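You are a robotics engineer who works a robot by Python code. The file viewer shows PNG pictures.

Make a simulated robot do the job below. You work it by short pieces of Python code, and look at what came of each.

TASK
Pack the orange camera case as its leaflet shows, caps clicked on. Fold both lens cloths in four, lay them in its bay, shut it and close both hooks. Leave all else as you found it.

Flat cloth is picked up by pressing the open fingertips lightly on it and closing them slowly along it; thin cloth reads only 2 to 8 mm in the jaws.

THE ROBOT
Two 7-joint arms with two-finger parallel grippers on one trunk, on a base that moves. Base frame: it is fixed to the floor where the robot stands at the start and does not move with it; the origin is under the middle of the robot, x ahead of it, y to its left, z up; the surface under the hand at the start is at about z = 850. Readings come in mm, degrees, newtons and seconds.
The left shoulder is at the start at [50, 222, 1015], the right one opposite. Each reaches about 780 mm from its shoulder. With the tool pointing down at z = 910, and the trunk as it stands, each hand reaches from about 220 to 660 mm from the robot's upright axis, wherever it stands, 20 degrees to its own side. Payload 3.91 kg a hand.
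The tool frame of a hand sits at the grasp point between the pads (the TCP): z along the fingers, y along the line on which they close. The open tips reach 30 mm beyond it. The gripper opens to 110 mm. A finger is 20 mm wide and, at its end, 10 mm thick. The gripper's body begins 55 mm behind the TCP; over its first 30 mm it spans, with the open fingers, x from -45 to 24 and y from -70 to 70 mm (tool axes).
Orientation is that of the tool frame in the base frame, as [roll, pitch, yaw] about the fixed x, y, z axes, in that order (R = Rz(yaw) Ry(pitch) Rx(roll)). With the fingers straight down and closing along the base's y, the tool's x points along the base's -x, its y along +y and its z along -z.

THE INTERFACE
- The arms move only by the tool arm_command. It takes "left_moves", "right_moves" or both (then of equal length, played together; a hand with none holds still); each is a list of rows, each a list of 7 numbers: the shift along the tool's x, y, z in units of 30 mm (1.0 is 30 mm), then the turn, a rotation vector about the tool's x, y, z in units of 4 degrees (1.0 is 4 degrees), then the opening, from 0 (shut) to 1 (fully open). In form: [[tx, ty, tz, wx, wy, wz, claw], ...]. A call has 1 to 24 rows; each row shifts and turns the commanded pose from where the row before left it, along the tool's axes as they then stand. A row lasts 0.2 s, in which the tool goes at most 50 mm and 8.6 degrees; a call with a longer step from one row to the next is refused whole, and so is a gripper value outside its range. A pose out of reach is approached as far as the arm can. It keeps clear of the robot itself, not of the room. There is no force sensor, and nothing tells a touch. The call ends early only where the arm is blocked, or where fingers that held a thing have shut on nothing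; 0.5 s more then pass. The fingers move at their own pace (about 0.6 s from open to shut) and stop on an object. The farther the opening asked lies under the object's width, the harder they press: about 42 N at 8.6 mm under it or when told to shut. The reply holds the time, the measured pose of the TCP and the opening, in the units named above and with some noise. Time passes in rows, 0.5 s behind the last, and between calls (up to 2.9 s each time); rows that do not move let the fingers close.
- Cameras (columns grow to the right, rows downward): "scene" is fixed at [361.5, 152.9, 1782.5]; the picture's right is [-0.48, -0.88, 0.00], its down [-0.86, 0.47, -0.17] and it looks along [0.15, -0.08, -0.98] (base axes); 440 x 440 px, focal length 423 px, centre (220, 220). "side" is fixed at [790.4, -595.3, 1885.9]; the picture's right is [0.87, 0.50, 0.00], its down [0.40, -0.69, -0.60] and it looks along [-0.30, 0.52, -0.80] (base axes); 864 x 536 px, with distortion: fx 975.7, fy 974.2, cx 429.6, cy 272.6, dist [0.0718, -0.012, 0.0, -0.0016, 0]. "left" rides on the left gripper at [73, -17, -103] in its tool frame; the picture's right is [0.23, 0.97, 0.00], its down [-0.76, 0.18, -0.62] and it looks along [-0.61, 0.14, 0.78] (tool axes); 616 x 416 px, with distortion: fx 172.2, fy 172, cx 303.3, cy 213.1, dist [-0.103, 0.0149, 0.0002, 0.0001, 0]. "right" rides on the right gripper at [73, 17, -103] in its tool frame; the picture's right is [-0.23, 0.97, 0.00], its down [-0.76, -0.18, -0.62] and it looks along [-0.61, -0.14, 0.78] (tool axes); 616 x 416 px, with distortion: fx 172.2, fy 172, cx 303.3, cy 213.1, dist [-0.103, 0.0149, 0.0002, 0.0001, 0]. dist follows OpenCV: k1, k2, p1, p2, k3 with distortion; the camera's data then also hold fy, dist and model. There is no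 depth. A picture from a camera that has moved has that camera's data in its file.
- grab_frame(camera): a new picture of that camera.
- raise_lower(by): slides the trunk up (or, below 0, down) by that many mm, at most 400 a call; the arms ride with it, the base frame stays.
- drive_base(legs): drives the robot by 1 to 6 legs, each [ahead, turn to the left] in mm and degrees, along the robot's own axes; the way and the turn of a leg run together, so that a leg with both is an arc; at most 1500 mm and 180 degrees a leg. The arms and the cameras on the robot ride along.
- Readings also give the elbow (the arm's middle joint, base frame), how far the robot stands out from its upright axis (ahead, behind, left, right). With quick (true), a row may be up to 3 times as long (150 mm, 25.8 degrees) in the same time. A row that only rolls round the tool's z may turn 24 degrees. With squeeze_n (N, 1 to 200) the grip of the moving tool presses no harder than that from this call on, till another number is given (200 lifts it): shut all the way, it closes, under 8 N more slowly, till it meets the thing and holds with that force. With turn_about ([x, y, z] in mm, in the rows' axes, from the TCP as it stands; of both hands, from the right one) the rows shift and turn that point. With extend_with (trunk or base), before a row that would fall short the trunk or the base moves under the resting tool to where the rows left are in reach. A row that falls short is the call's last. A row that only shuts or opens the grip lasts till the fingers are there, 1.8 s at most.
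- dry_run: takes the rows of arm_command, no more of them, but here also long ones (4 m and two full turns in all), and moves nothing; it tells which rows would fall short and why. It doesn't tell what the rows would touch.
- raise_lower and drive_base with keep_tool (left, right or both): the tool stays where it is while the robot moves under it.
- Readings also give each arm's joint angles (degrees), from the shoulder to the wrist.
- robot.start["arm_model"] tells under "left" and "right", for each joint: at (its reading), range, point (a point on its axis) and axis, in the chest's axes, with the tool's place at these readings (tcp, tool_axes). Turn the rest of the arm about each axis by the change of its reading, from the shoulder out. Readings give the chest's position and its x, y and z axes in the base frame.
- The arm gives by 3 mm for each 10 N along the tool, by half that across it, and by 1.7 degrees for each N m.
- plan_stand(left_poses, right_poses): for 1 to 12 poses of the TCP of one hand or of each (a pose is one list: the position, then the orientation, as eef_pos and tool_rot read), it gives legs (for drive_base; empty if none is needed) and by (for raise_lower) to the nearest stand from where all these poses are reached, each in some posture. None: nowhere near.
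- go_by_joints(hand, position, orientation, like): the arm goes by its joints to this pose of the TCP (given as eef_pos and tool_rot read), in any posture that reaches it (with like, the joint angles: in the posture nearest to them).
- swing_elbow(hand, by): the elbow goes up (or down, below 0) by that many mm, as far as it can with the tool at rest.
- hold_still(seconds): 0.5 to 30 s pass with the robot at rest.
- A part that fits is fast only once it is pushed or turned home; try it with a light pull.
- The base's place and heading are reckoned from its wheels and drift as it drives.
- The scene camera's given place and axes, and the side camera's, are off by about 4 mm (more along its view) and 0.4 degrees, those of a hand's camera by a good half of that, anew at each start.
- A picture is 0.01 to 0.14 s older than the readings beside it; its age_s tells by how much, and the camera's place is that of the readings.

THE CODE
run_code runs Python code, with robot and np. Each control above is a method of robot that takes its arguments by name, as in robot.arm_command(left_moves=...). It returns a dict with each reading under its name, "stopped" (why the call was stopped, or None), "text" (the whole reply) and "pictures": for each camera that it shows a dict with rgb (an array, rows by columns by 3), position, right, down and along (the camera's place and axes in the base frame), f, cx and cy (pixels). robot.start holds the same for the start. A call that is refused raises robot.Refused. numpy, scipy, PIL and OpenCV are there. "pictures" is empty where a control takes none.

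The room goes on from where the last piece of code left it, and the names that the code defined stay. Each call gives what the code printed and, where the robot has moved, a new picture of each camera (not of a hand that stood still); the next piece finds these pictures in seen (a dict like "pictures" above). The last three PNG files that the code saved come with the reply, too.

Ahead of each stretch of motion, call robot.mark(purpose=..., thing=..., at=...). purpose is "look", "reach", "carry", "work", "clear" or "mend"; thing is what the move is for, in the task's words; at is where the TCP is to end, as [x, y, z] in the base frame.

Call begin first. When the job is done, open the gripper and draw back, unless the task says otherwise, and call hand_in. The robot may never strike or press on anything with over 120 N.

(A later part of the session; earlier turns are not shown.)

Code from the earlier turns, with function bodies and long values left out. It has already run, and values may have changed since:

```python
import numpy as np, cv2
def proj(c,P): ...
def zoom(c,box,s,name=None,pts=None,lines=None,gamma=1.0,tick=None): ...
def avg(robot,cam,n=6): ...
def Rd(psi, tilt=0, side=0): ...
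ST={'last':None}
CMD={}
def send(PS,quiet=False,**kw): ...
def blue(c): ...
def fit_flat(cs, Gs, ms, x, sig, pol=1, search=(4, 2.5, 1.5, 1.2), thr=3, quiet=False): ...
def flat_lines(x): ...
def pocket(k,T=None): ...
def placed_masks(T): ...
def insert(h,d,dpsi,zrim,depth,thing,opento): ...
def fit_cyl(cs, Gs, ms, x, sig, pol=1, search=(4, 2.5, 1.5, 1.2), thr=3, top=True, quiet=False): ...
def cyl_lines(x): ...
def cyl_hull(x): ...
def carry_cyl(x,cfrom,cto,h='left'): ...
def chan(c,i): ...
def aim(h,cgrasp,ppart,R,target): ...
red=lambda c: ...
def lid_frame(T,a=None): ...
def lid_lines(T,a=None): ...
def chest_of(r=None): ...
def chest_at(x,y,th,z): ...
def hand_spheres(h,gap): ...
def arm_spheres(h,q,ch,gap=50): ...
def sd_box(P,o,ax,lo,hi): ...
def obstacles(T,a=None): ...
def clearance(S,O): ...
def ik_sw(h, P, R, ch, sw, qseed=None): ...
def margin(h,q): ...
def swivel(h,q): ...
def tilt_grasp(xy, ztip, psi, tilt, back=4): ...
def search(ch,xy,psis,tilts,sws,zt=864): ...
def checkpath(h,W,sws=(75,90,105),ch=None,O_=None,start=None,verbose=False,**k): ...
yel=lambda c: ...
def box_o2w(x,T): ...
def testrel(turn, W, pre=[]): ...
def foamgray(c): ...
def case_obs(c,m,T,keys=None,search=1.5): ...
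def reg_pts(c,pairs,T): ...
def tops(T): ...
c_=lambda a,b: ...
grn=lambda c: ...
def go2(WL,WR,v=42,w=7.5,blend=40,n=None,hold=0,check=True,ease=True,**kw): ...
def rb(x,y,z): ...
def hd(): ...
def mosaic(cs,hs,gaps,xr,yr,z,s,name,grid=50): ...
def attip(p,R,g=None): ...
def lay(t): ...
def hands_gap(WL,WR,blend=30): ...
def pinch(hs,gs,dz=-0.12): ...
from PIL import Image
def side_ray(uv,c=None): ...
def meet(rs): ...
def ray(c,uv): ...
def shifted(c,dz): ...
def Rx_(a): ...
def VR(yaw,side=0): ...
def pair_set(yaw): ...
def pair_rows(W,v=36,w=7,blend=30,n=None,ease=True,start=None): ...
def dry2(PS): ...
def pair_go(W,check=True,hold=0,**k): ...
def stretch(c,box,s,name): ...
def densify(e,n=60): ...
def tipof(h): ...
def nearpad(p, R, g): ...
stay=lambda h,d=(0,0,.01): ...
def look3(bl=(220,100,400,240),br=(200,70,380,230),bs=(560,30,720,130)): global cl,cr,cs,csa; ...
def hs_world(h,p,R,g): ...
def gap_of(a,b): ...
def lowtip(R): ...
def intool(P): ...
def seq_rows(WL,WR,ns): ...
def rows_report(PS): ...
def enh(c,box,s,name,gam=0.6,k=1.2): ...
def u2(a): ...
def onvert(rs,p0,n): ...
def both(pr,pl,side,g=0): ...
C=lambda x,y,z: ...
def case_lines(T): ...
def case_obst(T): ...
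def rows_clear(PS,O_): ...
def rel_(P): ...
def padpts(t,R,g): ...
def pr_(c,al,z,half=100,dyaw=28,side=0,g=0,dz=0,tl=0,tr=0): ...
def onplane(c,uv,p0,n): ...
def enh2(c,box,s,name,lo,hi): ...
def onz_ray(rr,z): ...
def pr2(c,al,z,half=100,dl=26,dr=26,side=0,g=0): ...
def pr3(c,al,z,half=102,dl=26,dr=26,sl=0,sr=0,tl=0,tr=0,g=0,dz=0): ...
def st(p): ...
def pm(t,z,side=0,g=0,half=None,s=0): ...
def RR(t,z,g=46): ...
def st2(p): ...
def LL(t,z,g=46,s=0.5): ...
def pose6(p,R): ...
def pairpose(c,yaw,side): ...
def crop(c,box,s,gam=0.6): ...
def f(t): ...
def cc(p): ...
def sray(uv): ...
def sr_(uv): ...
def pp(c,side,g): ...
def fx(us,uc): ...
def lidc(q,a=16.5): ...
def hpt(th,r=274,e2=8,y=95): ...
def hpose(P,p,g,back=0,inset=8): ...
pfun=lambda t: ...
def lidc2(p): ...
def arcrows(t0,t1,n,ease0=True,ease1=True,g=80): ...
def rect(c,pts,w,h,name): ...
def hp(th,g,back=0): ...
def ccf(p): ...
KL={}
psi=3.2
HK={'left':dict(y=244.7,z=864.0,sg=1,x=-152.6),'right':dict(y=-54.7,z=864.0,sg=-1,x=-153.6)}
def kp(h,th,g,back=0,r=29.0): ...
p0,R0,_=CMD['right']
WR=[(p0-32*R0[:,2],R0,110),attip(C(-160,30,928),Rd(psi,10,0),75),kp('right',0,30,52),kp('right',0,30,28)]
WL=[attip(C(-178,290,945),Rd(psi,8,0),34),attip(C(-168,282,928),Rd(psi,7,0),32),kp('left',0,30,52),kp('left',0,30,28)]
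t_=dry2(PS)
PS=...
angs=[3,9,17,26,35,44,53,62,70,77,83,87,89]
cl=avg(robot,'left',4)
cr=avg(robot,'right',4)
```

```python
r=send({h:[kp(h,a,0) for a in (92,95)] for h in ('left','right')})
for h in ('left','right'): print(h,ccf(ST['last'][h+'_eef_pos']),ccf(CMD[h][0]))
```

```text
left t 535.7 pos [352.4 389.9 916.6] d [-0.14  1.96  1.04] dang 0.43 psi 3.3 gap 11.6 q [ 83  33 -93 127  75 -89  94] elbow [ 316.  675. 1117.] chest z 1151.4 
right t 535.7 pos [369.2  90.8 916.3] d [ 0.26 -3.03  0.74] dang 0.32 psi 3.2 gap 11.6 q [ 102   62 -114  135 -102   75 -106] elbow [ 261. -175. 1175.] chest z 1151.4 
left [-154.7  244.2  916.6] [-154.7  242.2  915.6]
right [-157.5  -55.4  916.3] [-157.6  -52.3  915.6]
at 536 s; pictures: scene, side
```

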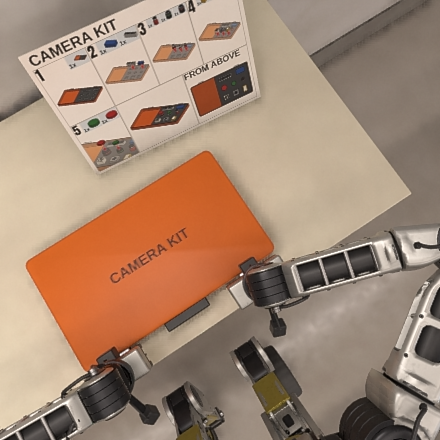

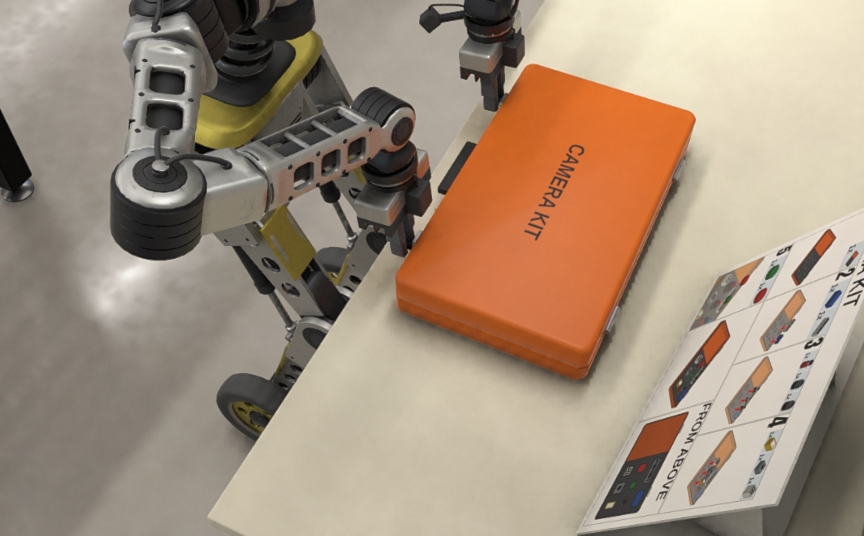

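```python
def off(h,d,g): p,R,_=kp(h,92,g);return (p+d[0]*u2(psi)+d[1]*HK[h]['sg']*u2(psi+90)+[0,0,d[2]],R,g)
robot.mark(purpose='clear',thing='both hooks, let go',at=[float(v) for v in off('right',(-8,25,50),40)[0]])
Wd={h:[off(h,(0,0,0),26),off(h,(-5,0,20),30),off(h,(-8,25,50),40)] for h in ('left','right')}
PS=seq_rows(Wd['left'],Wd['right'],[1,2,2]);t_=dry2(PS);print(t_[:300])
if 'every row' in t_:
    r=send({h:PS[h][:1] for h in PS},squeeze_n=200)
    r=send({h:PS[h][1:] for h in PS})
    cl=avg(robot,'left',8);cr=avg(robot,'right',8);cs=avg(robot,'side',6);sc=avg(robot,'scene',6)
    zoom(cl,(220,125,330,215),9,'/tmp/a.png',gamma=0.7);zoom(cr,(280,125,390,215),9,'/tmp/b.png',gamma=0.7)
```

```text
every row is in reach
left t 536.5 pos [352.4 388.6 915.7] d [-0.04 -0.85  0.04] dang 0.14 psi 3.3 gap 25.7 q [ 82  33 -93 127  75 -89  94] elbow [ 316.  675. 1116.] chest z 1151.3 
right t 536.5 pos [368.4  91.9 915.7] d [-0.64 -0.42  0.04] dang 0.18 psi 3.1 gap 25.7 q [ 102   62 -114  135 -102   75 -106] elbow [ 261. -175. 1175.] chest z 1151.3 
left t 537.8 pos [343.4 413.9 965.9] d [ 0.34 -0.06  0.24] dang 0.22 psi 3.2 gap 39.7 q [ 88  39 -87 132  84 -93  92] elbow [ 300.  701. 1142.] chest z 1151.3 
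right t 537.8 pos [361.9  66.6 965.6] d [-0.55 -0.31 -0.06] dang 0.22 psi 3.2 gap 39.7 q [ 109   70 -109  138  -93   82 -113] elbow [ 223. -196. 1183.] chest z 1151.3
at 538 s; pictures: scene, right, left, side, a.png, b.png
```

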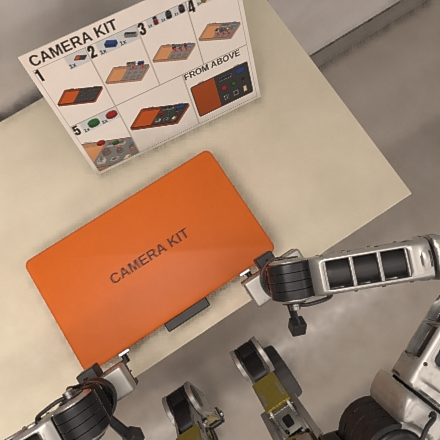

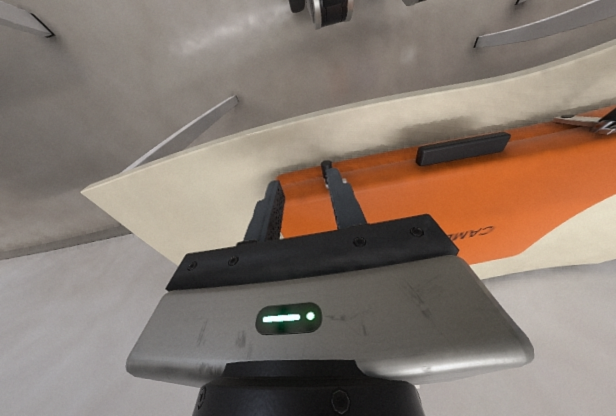

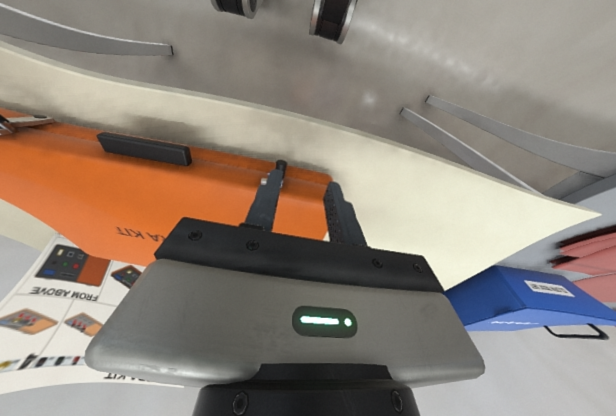

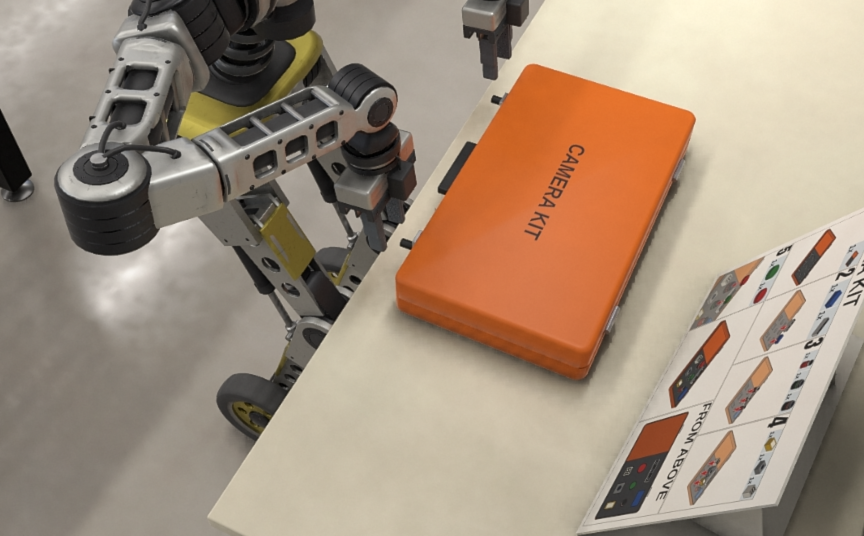

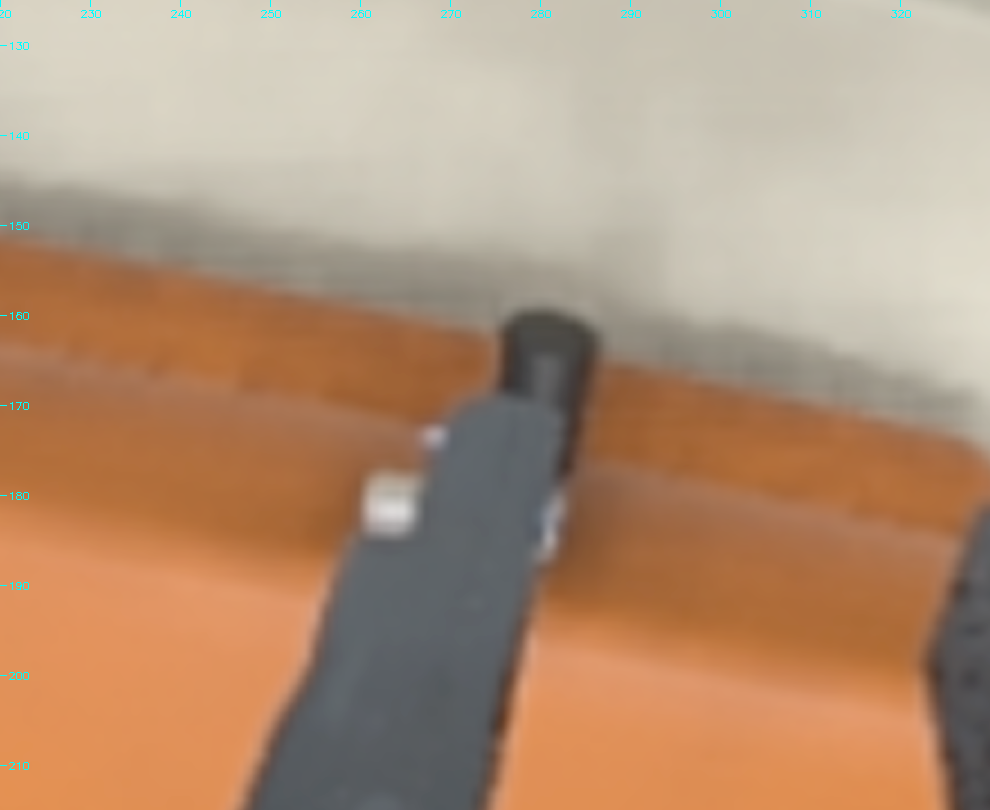

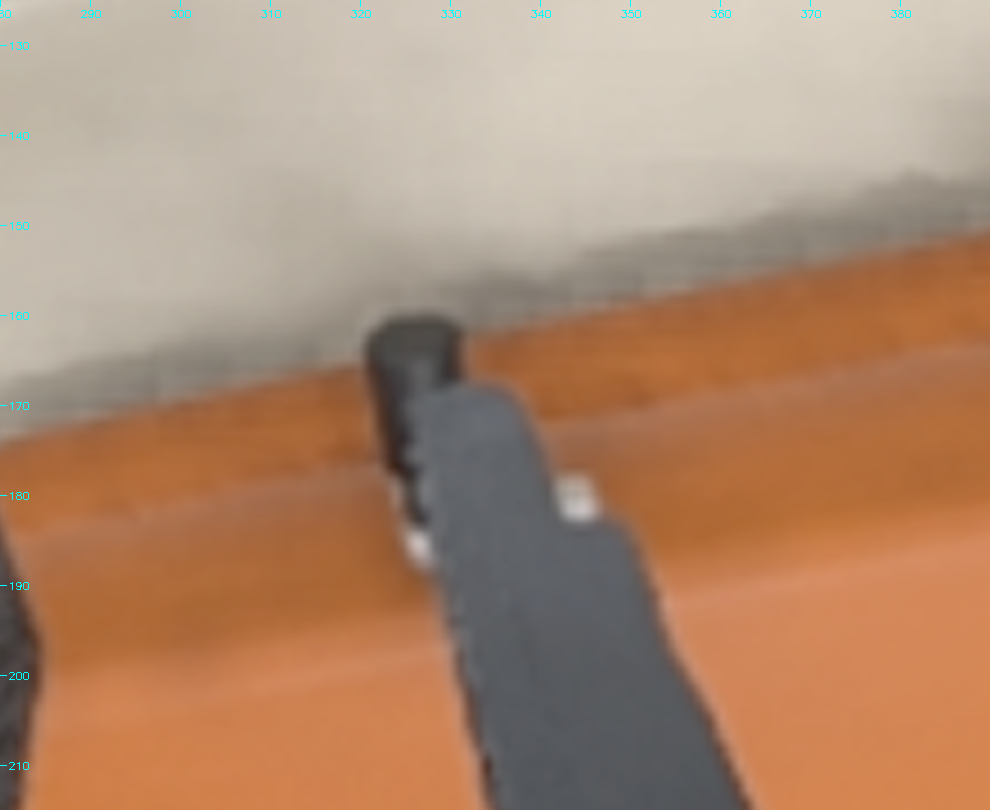

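```python
Wd={h:[off(h,(-14,28,135),110)] for h in ('left','right')}
robot.mark(purpose='clear',thing='hands clear of the shut case',at=[float(v) for v in Wd['right'][0][0]])
r=go2(Wd['left'],Wd['right'],v=26,hold=2)
cl=avg(robot,'left',10);cr=avg(robot,'right',10);cs=avg(robot,'side',6);sc=avg(robot,'scene',6)
def hookpts(h,th=90):
    k=HK[h];sg=k['sg'];x=-135 if h=='left' else -137.5;t_=np.radians(th)
    P=[(-5.5,-5.5),(45,-5.5),(45,17),(38.5,17),(38.5,5.5),(-5.5,5.5),(-5.5,-5.5)]
    return np.array([C(x,k['y']+sg*(a*np.cos(t_)-b*np.sin(t_)),k['z']+a*np.sin(t_)+b*np.cos(t_)) for a,b in P])
for c,h,nm in ((cl,'left','/tmp/a.png'),(cr,'right','/tmp/b.png')):
    u,v=proj(c,hookpts(h)[1]).round().astype(int);zoom(c,(u-35,v-35,u+35,v+25),14,nm,gamma=0.7,pts=[hookpts(h)[i] for i in (1,2)])
print('left knob',ccf(meet([sr_((495,99)),ray(cl,tuple(proj(cl,C(-153.3,244.7,893))))])[0]))
Image.fromarray(np.vstack([np.hstack([crop(cs,(478,78,528,123),10),crop(cs,(385,218,435,263),10)]),np.hstack([crop(sc,(100,335,150,380),10),crop(sc,(222,250,272,295),10)])])).save('/tmp/k.png')
```

```text
left t 539.5 pos [ 337.1  415.9 1050.8] d [ 0.2  -0.72  0.14] dang 0.00 psi 3.2 gap 109.6 q [ 98  39 -78 130 100 -99  92] elbow [ 299.  698. 1189.] chest z 1152.1 
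right t 539.5 pos [ 356.3   62.8 1050.8] d [-0.33 -0.78  0.14] dang 0.32 psi 3.2 gap 109.6 q [ 119   71 -100  136  -76   93 -115] elbow [ 212. -198. 1206.] chest z 1152.1 
left knob [-154.7  244.5  895.2]
at 539 s; pictures: scene, right, left, side, a.png, b.png, k.png
```

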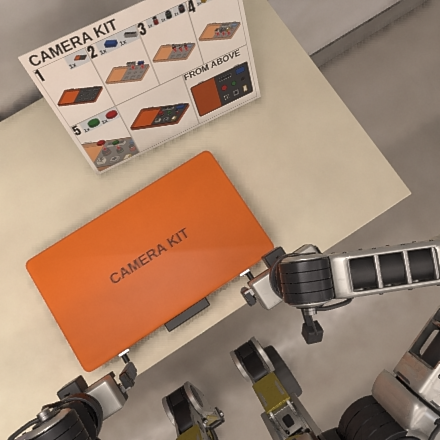

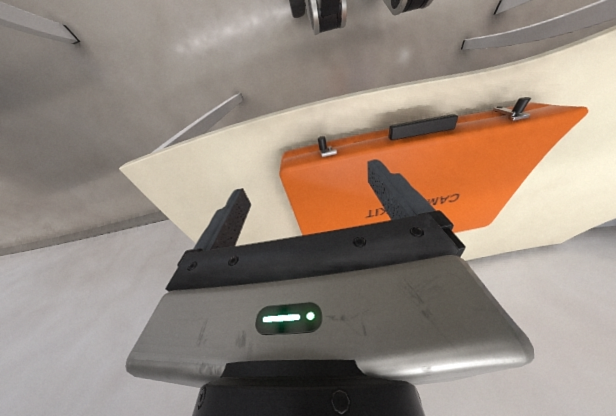

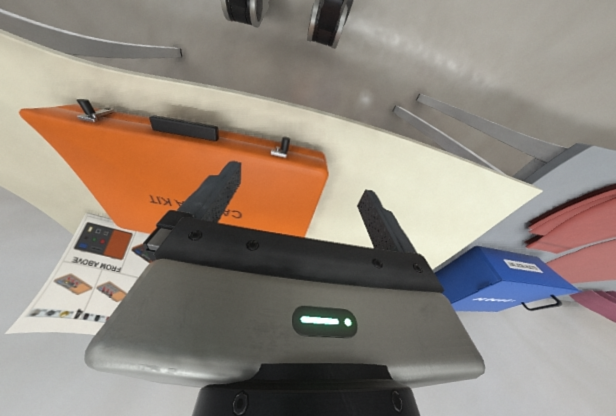

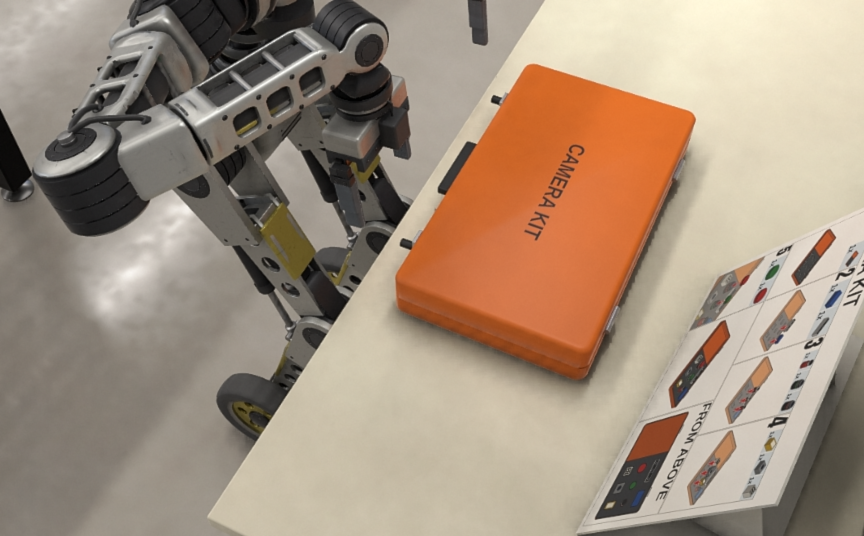

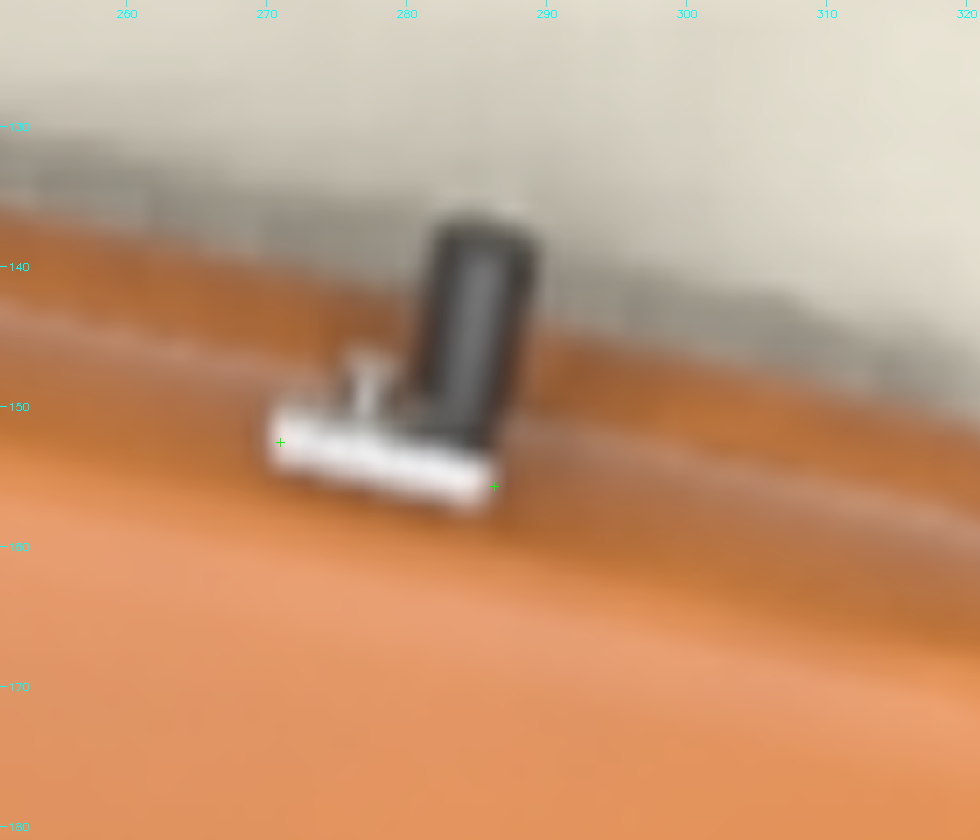

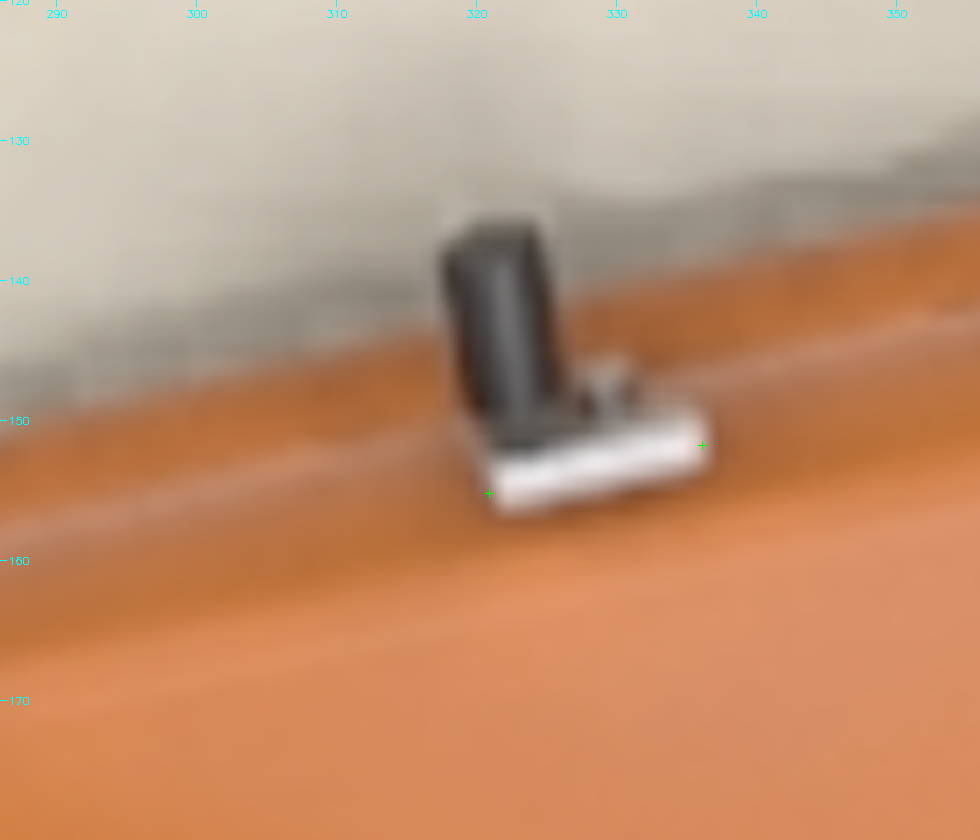

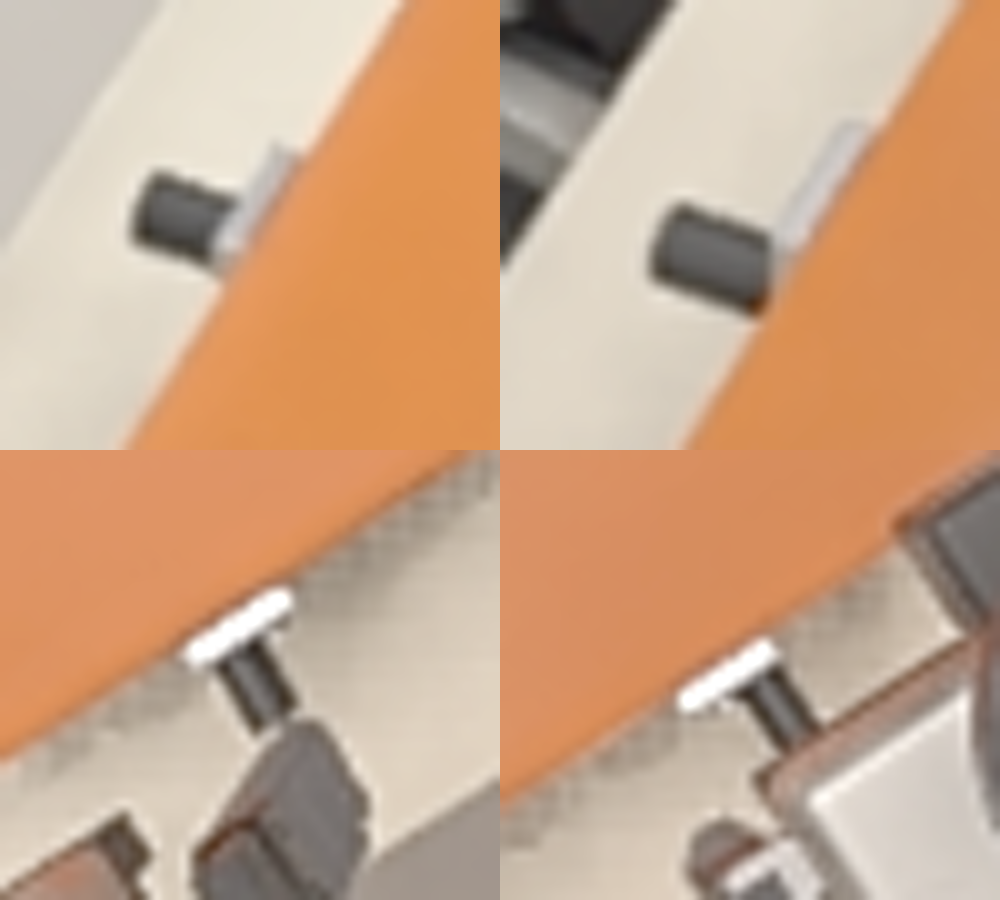

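```python
s0=robot.start['pictures']
a=np.hstack([s0['scene']['rgb'],sc['rgb']]).astype(np.uint8);Image.fromarray(cv2.resize(a,None,fx=1.5,fy=1.5)).save('/tmp/a.png')
b=np.vstack([s0['side']['rgb'],cs['rgb']]).astype(np.uint8);Image.fromarray(b).save('/tmp/b.png')
zoom(cs,(385,240,640,395),5,'/tmp/c.png',gamma=0.8)
```

```text
at 539 s; pictures: a.png, b.png, c.png
```

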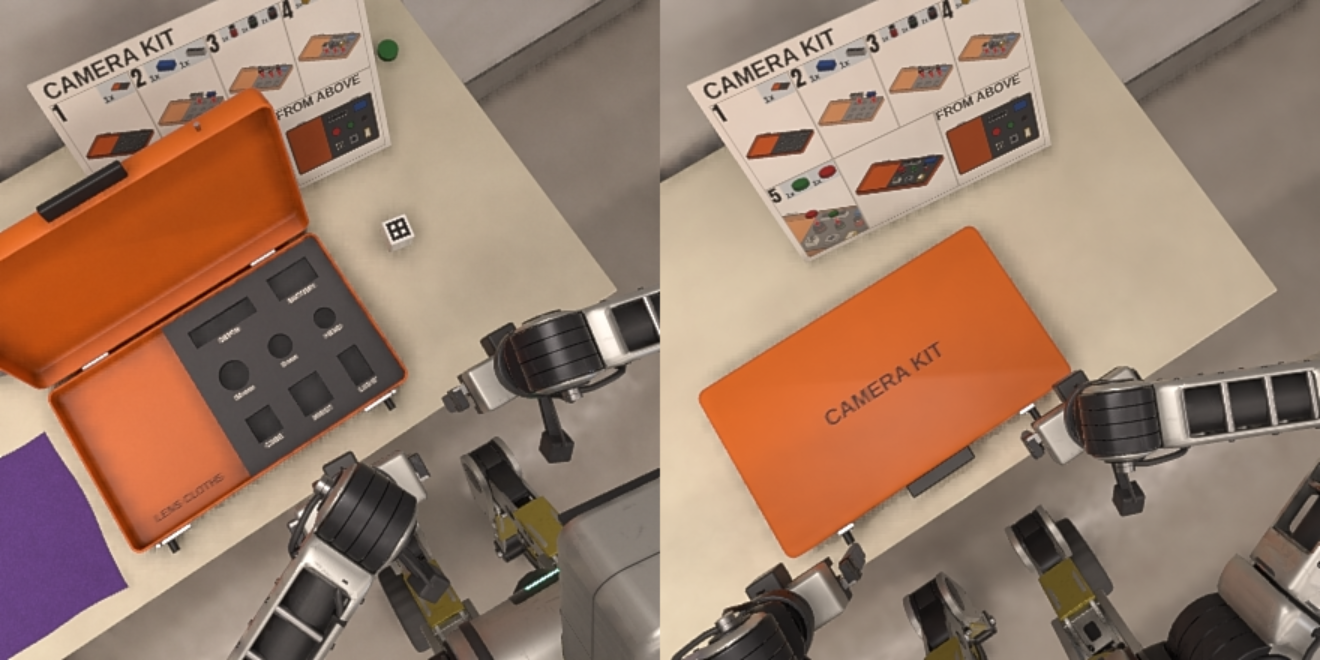

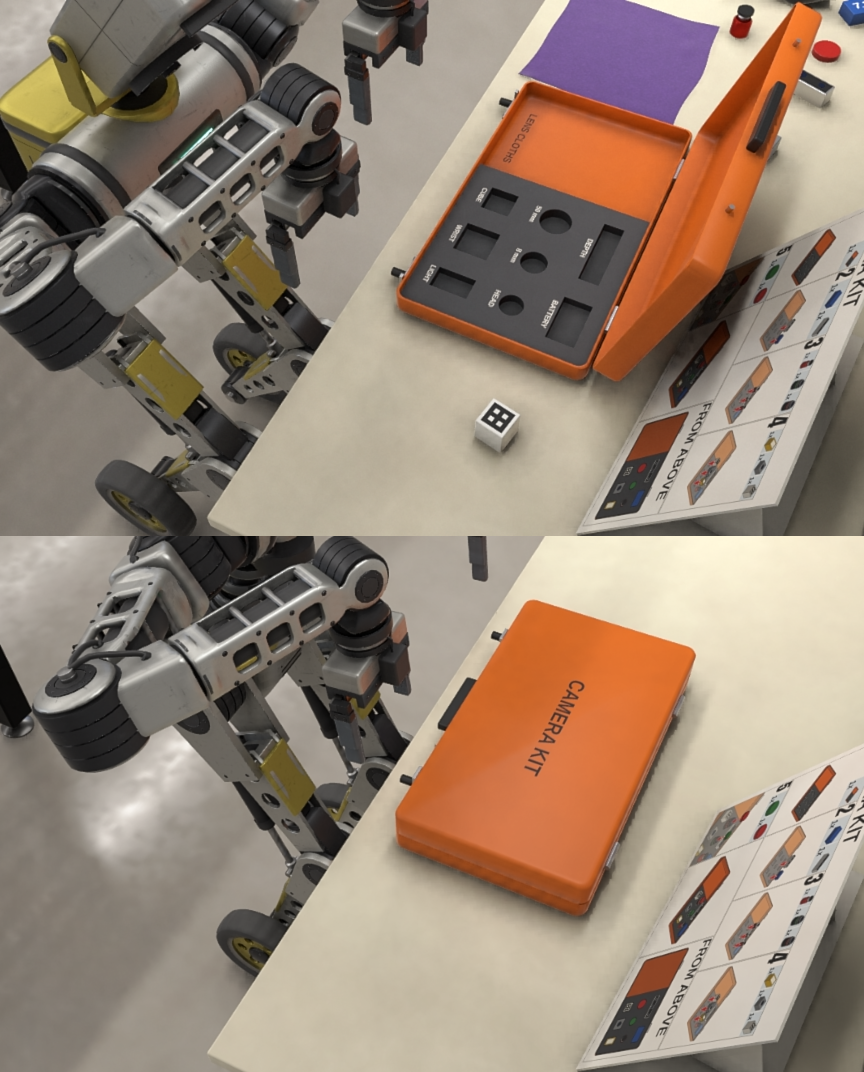

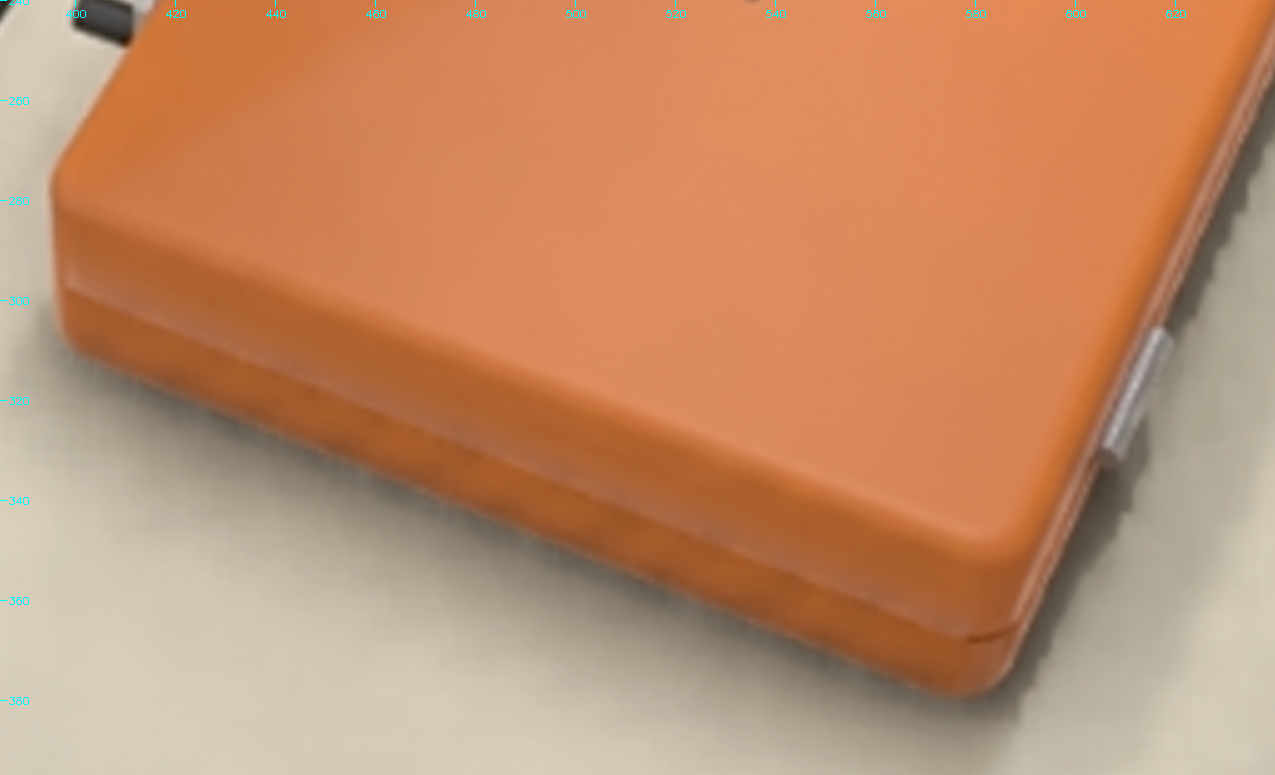

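Request:
hand_in()

```text
Handed in.
```

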